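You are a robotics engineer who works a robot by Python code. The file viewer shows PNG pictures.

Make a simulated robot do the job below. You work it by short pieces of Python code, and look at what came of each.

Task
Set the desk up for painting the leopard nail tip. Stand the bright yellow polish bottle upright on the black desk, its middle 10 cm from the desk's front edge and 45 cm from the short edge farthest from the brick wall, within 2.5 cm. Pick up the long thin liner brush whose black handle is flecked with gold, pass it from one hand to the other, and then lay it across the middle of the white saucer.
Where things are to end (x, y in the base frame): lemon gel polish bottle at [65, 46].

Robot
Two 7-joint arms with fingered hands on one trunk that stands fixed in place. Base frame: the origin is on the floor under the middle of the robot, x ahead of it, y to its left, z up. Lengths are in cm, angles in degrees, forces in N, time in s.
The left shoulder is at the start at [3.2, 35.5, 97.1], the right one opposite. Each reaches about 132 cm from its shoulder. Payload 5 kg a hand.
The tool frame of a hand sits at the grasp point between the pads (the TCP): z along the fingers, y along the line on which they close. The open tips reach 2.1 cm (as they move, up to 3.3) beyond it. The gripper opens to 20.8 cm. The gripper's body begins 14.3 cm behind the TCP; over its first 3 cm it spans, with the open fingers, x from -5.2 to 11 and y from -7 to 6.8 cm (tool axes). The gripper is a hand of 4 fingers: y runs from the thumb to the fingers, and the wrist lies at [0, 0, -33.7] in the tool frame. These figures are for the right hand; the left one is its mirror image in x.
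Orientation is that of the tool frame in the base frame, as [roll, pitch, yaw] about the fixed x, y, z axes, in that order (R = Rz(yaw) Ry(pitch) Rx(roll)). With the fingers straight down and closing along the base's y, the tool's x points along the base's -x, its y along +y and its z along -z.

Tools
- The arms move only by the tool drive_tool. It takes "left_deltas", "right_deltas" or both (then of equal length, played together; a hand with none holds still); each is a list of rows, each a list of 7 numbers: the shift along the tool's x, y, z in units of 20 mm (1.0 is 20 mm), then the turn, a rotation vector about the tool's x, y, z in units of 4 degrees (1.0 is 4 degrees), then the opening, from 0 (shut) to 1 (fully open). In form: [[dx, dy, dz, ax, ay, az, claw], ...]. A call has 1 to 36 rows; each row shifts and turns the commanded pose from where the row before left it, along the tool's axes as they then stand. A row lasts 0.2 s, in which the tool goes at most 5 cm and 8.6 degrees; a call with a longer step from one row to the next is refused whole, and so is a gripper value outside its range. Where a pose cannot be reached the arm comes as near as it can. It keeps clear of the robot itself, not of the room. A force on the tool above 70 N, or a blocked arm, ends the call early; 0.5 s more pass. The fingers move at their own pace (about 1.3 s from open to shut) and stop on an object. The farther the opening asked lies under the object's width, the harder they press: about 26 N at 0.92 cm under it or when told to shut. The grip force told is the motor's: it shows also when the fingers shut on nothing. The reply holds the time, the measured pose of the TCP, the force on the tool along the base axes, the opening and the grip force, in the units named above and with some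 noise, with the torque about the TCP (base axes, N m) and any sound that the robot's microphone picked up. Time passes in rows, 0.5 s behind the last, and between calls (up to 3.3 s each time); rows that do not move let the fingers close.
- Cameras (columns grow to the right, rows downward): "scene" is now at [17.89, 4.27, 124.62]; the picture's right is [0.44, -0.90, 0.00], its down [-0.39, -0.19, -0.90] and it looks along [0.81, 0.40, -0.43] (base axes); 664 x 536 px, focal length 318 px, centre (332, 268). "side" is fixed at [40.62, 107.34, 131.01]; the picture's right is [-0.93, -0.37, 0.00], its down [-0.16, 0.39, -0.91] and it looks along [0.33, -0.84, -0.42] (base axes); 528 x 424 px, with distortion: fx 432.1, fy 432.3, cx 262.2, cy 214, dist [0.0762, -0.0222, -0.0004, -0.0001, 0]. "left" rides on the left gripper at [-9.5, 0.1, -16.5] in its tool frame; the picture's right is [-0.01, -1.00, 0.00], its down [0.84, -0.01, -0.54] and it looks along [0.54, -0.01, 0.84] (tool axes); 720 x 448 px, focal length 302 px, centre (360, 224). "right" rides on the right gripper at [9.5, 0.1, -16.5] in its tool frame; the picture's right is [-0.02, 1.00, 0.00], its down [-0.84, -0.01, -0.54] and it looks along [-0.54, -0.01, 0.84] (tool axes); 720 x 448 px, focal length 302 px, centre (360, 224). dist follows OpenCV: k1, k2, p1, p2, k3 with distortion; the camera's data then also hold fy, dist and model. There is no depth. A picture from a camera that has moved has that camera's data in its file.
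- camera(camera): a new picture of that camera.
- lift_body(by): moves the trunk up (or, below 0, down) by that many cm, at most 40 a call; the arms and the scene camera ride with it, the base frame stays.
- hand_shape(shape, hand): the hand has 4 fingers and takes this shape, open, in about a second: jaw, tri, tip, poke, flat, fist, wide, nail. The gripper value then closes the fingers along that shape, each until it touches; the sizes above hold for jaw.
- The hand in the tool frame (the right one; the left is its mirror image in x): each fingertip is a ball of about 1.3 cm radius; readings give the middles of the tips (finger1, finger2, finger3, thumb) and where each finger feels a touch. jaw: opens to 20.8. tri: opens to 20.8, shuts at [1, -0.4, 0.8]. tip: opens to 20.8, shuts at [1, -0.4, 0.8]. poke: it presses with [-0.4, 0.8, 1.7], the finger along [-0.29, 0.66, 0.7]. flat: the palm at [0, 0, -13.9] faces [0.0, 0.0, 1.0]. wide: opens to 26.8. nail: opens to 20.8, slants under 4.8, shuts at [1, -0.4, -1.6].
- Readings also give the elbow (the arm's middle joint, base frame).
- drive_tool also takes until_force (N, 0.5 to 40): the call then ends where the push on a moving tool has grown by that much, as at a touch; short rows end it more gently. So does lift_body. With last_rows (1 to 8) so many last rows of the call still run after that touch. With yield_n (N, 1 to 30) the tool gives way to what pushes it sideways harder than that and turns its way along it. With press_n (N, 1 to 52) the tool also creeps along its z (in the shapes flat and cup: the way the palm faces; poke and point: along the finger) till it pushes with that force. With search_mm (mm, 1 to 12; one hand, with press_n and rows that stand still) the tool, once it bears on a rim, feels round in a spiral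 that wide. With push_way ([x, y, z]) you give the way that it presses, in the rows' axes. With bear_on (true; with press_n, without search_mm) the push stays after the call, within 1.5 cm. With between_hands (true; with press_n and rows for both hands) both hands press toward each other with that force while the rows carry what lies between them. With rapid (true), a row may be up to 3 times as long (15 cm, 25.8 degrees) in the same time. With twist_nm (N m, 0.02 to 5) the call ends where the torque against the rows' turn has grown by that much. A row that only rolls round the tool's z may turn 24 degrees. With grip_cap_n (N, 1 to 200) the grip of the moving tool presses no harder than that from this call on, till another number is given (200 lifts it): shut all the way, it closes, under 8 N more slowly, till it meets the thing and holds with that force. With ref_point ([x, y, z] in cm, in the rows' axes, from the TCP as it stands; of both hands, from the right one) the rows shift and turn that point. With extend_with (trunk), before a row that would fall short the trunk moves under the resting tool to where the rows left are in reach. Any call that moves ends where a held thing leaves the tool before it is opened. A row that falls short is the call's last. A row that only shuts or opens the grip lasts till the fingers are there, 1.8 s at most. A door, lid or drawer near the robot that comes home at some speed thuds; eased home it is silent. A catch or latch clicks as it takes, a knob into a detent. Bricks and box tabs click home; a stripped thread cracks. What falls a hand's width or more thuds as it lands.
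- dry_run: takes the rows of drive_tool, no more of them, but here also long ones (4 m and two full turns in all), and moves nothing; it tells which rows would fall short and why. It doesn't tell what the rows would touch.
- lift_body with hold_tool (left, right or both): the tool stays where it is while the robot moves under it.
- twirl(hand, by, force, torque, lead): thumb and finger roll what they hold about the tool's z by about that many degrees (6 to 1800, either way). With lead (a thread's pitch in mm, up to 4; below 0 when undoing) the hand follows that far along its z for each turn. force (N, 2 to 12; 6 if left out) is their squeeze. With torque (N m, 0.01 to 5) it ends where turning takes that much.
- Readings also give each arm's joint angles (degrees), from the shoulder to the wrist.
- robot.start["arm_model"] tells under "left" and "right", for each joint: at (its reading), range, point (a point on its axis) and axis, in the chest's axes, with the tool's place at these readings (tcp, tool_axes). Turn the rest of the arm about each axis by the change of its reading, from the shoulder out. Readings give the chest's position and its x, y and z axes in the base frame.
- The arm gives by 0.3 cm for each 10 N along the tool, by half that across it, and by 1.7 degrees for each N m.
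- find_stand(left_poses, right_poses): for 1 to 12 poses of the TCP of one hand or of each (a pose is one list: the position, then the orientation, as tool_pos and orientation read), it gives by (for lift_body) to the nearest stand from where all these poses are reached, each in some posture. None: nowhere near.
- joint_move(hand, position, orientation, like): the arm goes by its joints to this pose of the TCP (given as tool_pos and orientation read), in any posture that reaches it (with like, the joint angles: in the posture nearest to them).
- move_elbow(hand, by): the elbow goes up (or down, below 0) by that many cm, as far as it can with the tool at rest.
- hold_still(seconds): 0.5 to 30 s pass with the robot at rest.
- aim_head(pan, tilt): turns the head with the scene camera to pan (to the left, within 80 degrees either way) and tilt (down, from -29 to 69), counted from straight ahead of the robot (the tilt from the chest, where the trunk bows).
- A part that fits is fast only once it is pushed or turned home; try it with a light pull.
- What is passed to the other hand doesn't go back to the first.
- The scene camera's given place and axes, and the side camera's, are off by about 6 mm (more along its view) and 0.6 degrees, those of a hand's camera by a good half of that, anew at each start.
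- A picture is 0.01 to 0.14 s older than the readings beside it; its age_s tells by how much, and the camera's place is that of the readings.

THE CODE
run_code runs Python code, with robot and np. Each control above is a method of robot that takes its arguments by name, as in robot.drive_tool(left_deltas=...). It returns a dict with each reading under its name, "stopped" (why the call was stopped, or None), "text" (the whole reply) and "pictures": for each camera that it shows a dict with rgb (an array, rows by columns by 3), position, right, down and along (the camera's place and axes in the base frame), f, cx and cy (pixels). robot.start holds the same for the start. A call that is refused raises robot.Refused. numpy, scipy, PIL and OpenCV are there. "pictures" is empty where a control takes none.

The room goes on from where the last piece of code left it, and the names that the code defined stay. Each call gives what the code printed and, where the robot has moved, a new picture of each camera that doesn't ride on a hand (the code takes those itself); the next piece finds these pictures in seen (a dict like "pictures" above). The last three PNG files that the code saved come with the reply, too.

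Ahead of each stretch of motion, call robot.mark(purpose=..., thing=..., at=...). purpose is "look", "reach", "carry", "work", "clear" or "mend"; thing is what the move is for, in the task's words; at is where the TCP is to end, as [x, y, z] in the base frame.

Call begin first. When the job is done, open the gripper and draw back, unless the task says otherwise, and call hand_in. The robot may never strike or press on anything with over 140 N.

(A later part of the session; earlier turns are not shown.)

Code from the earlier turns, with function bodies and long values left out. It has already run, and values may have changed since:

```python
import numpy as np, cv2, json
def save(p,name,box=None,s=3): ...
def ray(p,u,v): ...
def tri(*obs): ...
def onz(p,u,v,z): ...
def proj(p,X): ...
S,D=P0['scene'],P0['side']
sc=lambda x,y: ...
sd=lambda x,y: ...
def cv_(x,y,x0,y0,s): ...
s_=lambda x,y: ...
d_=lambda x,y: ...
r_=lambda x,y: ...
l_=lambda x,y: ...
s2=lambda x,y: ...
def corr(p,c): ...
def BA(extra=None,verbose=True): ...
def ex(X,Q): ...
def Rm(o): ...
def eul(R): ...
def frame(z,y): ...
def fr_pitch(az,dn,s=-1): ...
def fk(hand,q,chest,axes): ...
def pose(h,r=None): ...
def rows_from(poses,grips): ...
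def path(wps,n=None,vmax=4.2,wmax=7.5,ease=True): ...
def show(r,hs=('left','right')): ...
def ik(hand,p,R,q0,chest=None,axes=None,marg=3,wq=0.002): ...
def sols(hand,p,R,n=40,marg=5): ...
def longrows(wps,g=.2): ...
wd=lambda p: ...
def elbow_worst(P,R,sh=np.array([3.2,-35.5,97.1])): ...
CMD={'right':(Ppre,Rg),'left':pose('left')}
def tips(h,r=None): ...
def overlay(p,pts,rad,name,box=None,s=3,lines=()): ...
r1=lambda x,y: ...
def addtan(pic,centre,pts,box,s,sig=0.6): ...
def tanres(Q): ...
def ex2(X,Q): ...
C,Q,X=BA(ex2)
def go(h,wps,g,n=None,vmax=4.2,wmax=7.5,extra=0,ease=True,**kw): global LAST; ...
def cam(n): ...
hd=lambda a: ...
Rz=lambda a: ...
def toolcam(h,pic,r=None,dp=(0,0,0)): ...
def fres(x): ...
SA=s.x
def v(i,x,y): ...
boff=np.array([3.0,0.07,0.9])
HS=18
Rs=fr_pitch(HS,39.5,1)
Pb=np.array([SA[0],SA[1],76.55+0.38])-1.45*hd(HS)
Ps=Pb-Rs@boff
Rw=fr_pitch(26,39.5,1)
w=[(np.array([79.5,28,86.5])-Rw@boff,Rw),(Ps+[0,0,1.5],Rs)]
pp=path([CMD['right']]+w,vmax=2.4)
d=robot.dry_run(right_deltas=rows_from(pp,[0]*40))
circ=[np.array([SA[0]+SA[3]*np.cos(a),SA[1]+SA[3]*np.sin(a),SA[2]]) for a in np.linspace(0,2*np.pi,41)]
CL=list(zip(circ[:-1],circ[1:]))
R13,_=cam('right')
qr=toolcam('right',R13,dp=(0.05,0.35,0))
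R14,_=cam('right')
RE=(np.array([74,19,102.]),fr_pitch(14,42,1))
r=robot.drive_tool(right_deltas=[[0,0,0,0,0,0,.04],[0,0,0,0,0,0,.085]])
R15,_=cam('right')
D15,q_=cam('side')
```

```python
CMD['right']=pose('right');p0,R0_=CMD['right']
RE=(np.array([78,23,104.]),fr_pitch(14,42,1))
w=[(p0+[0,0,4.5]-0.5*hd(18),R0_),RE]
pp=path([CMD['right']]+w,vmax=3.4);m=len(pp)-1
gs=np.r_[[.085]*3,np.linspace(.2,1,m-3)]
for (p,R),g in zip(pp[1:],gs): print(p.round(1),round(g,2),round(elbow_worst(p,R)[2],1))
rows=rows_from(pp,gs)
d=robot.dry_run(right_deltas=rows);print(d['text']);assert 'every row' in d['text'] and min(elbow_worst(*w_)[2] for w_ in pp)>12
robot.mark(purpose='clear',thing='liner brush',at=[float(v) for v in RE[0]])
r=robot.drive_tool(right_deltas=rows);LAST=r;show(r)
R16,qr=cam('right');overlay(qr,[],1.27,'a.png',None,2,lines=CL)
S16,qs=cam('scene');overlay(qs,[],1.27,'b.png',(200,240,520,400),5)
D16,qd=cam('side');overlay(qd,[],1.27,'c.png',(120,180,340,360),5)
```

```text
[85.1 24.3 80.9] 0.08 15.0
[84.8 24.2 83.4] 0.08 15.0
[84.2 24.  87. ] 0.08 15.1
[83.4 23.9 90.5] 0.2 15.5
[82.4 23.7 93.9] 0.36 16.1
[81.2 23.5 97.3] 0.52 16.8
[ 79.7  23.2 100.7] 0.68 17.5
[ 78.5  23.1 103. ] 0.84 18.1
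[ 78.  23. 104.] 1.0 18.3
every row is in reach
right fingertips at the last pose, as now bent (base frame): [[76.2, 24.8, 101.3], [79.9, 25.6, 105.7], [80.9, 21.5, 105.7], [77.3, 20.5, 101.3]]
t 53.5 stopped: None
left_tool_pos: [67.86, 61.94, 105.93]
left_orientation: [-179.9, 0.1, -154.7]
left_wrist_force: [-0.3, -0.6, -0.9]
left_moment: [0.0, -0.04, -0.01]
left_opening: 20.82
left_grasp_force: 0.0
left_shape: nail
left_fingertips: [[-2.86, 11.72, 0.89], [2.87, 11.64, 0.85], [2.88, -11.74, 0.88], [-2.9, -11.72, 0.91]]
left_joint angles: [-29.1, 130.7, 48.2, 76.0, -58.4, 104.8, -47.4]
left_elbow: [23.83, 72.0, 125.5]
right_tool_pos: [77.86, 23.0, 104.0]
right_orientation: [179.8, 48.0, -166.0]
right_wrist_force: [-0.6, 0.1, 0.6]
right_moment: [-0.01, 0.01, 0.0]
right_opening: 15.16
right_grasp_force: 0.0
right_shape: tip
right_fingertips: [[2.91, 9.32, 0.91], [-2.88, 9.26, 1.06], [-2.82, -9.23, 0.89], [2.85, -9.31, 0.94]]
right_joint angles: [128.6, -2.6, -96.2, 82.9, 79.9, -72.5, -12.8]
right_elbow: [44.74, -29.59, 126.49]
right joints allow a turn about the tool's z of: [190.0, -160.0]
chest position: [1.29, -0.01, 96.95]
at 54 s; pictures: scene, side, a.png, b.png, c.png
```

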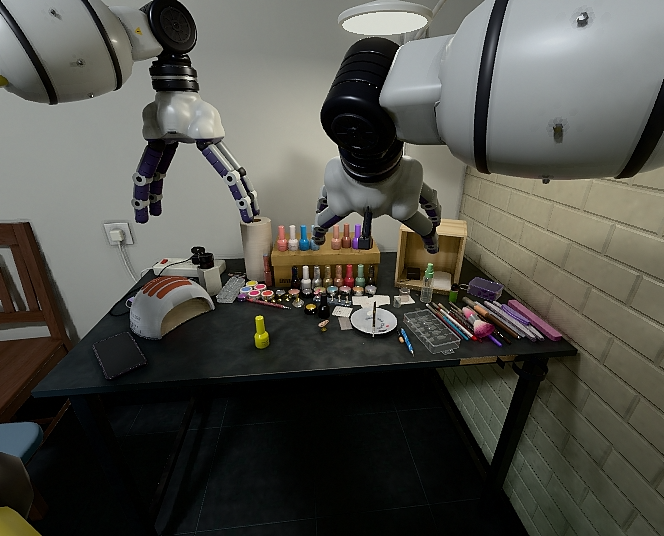

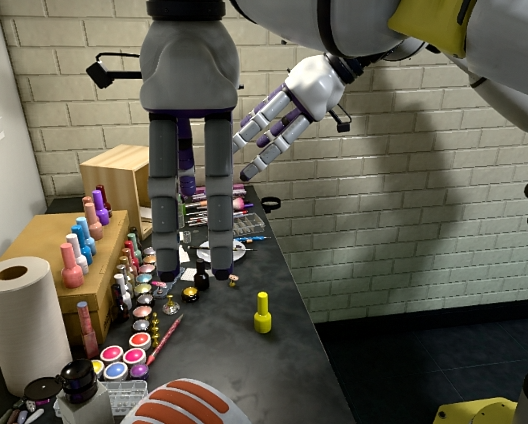

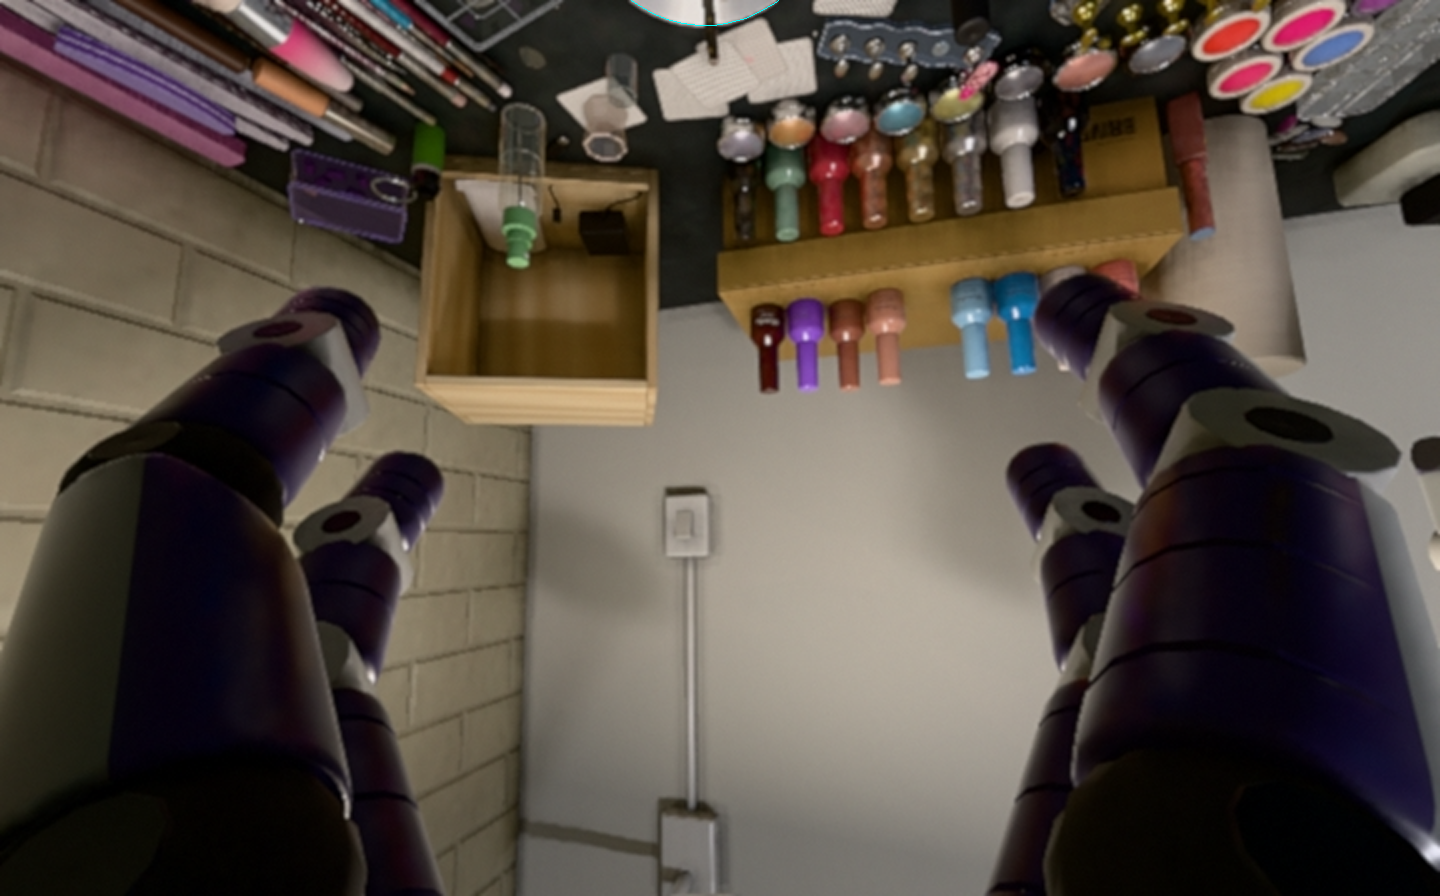

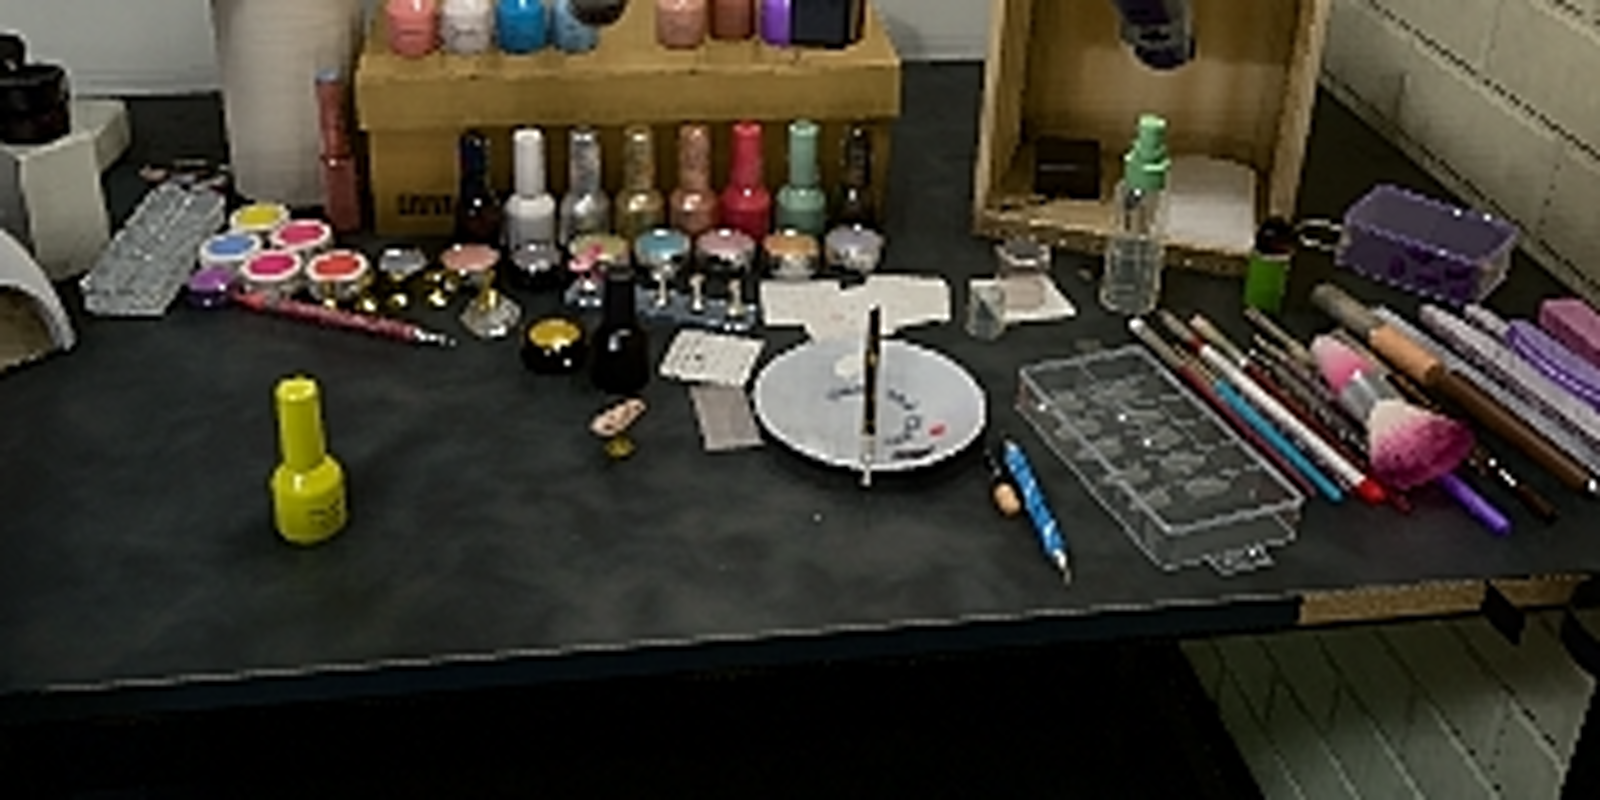

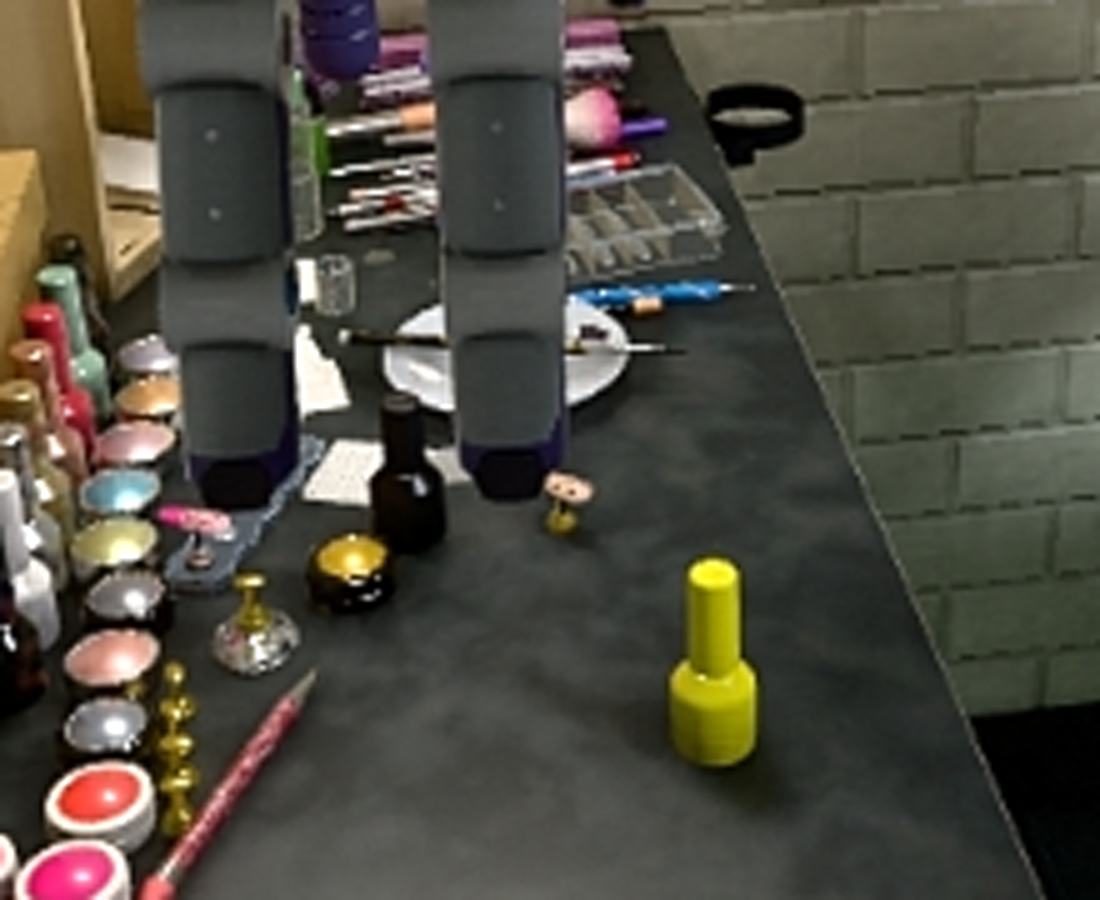

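```python
sv=lambda x,y:(qs,*cv_(x,y,200,240,5));dv=lambda x,y:(qd,*cv_(x,y,120,180,5))
bt,e_=tri(sv(297,385),dv(714,573));print('bottle top',bt,e_)
e=X['deskR']-X['deskL'];e[2]=0;e/=np.linalg.norm(e);n=np.array([-e[1],e[0],0])
print('from front edge',(bt-X['deskL'])@n,'from left edge',(bt-X['deskL'])@e)
a=tri(sv(875,308),dv(340,337))[0];b=tri(sv(866,484),dv(665,349))[0];u=(b-a)/np.linalg.norm(b-a)
print('brush',a,b,'middle',a+u*8.6,'saucer',SA[:2])
S17,_=cam('scene');D17,_=cam('side')
save(np.vstack([S['rgb'][200:400,60:600],S17['rgb'][200:400,60:600]]),'a.png',None,3)
save(np.hstack([D['rgb'][120:424,0:330],D17['rgb'][120:424,0:330]]),'b.png',None,2.5)
```

```text
bottle top [65.51 45.96 83.07] [0.08, 0.08]
from front edge 9.920764787050887 from left edge 45.27838239374024
brush [93.24 26.79 77.05] [77.62 21.93 76.99] middle [85.03 24.24 77.02] saucer [85.21 24.36]
at 54 s; pictures: a.png, b.png
```

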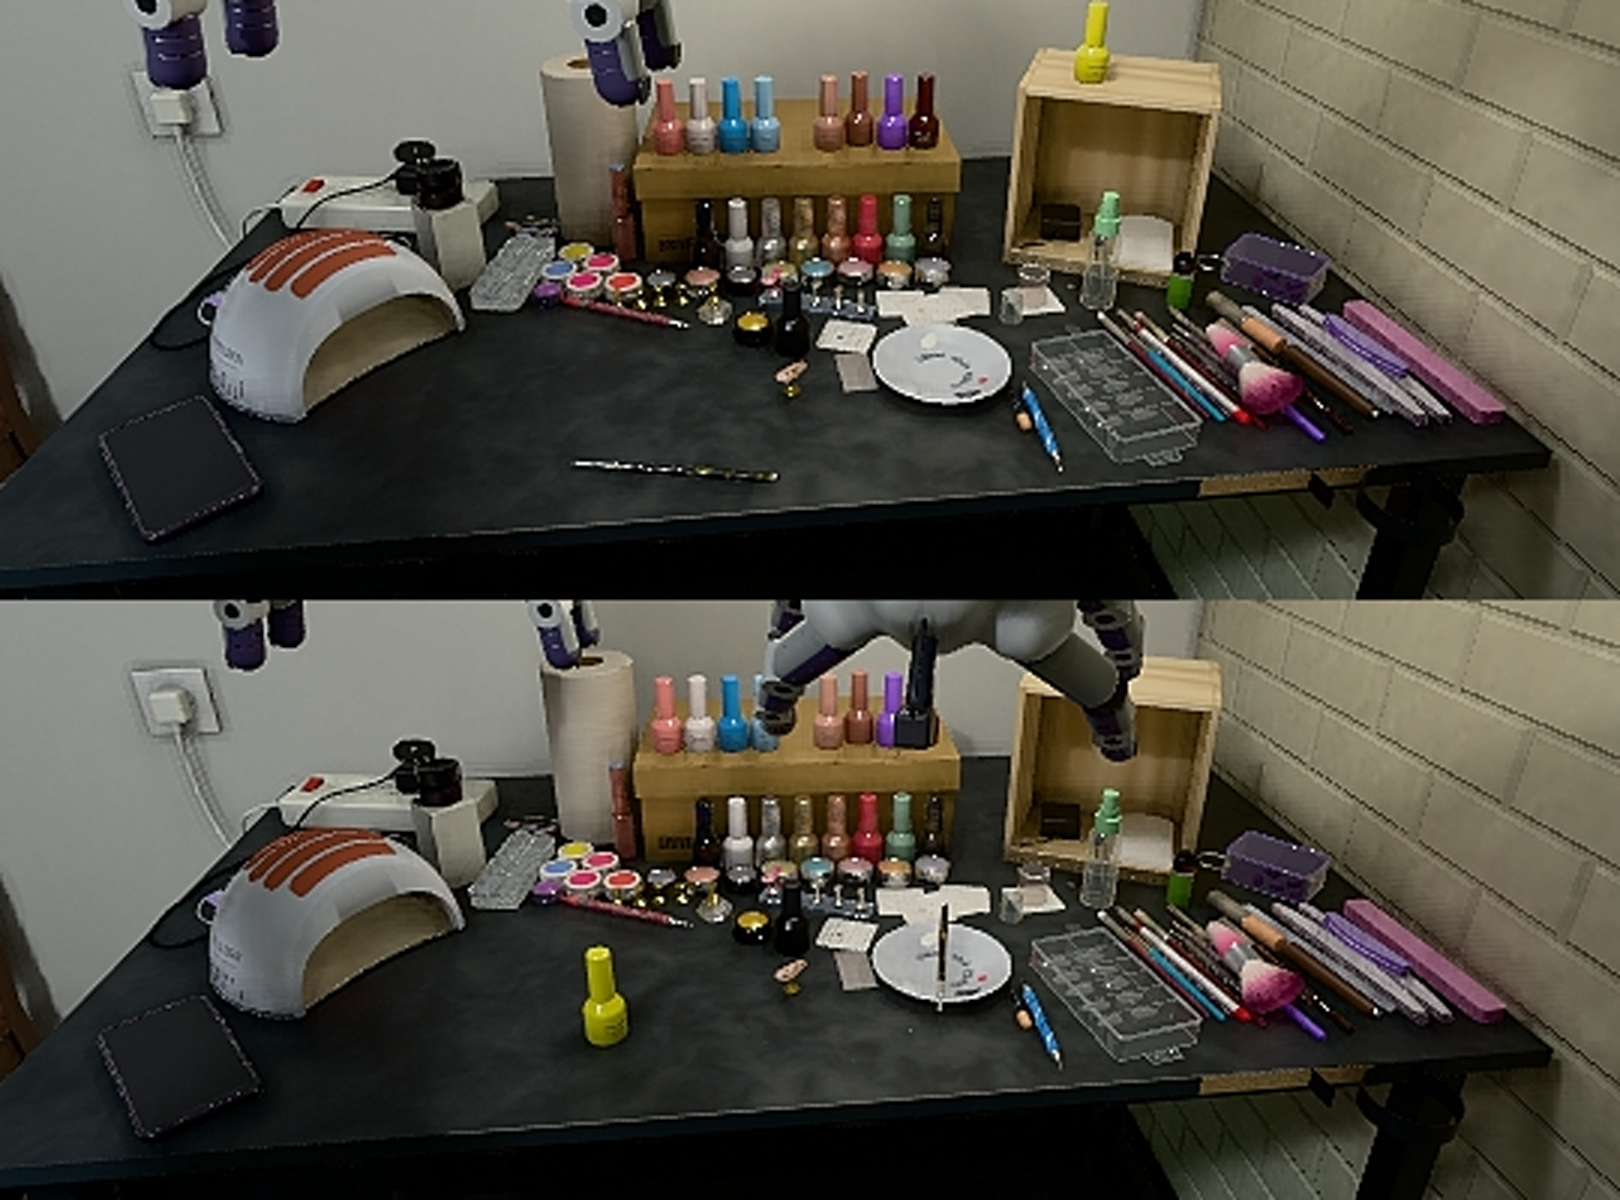

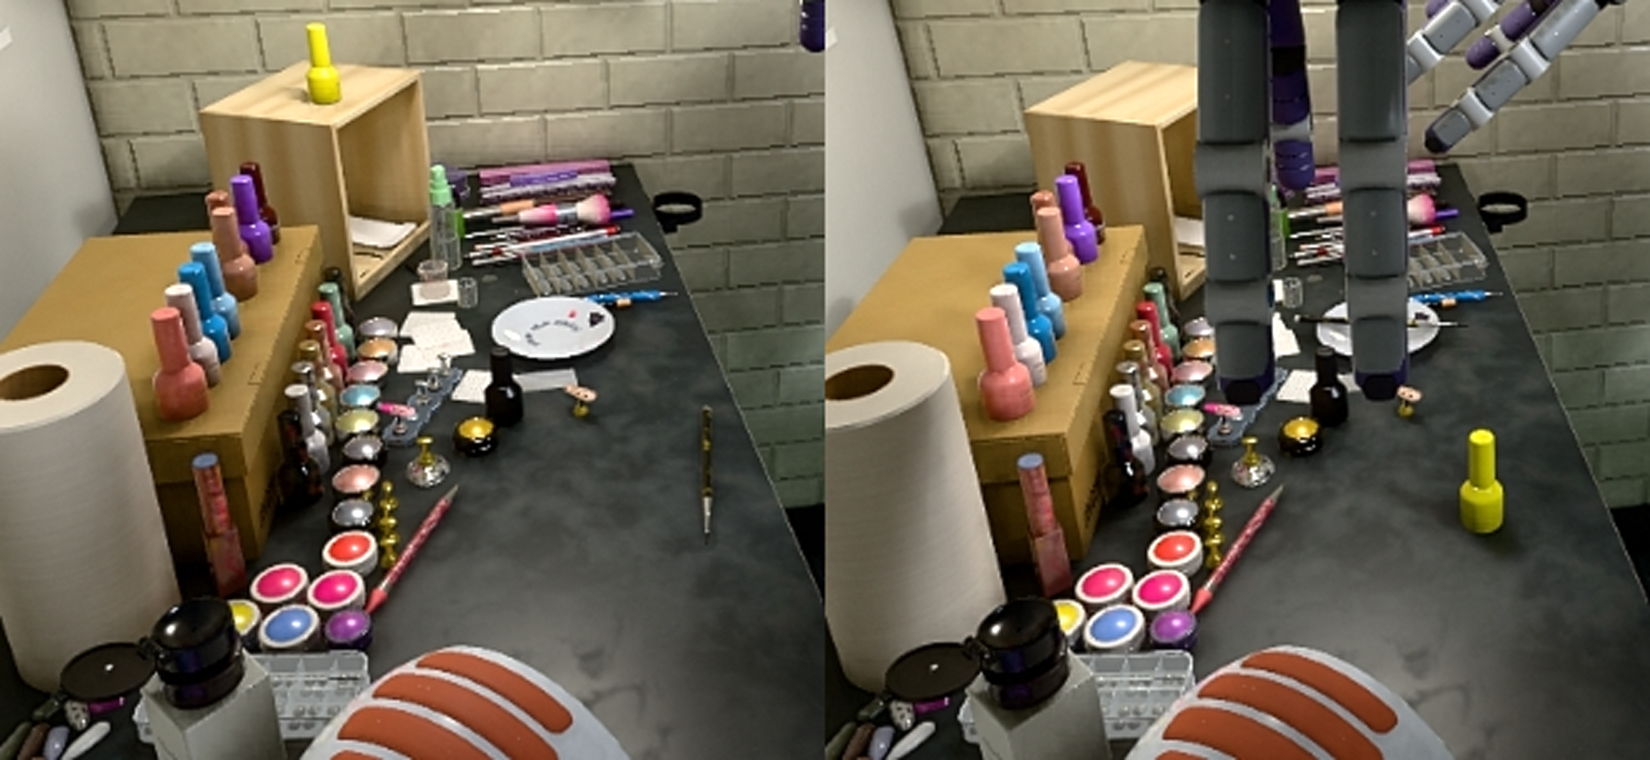

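Request:
hand_in()

```text
Handed in.
```

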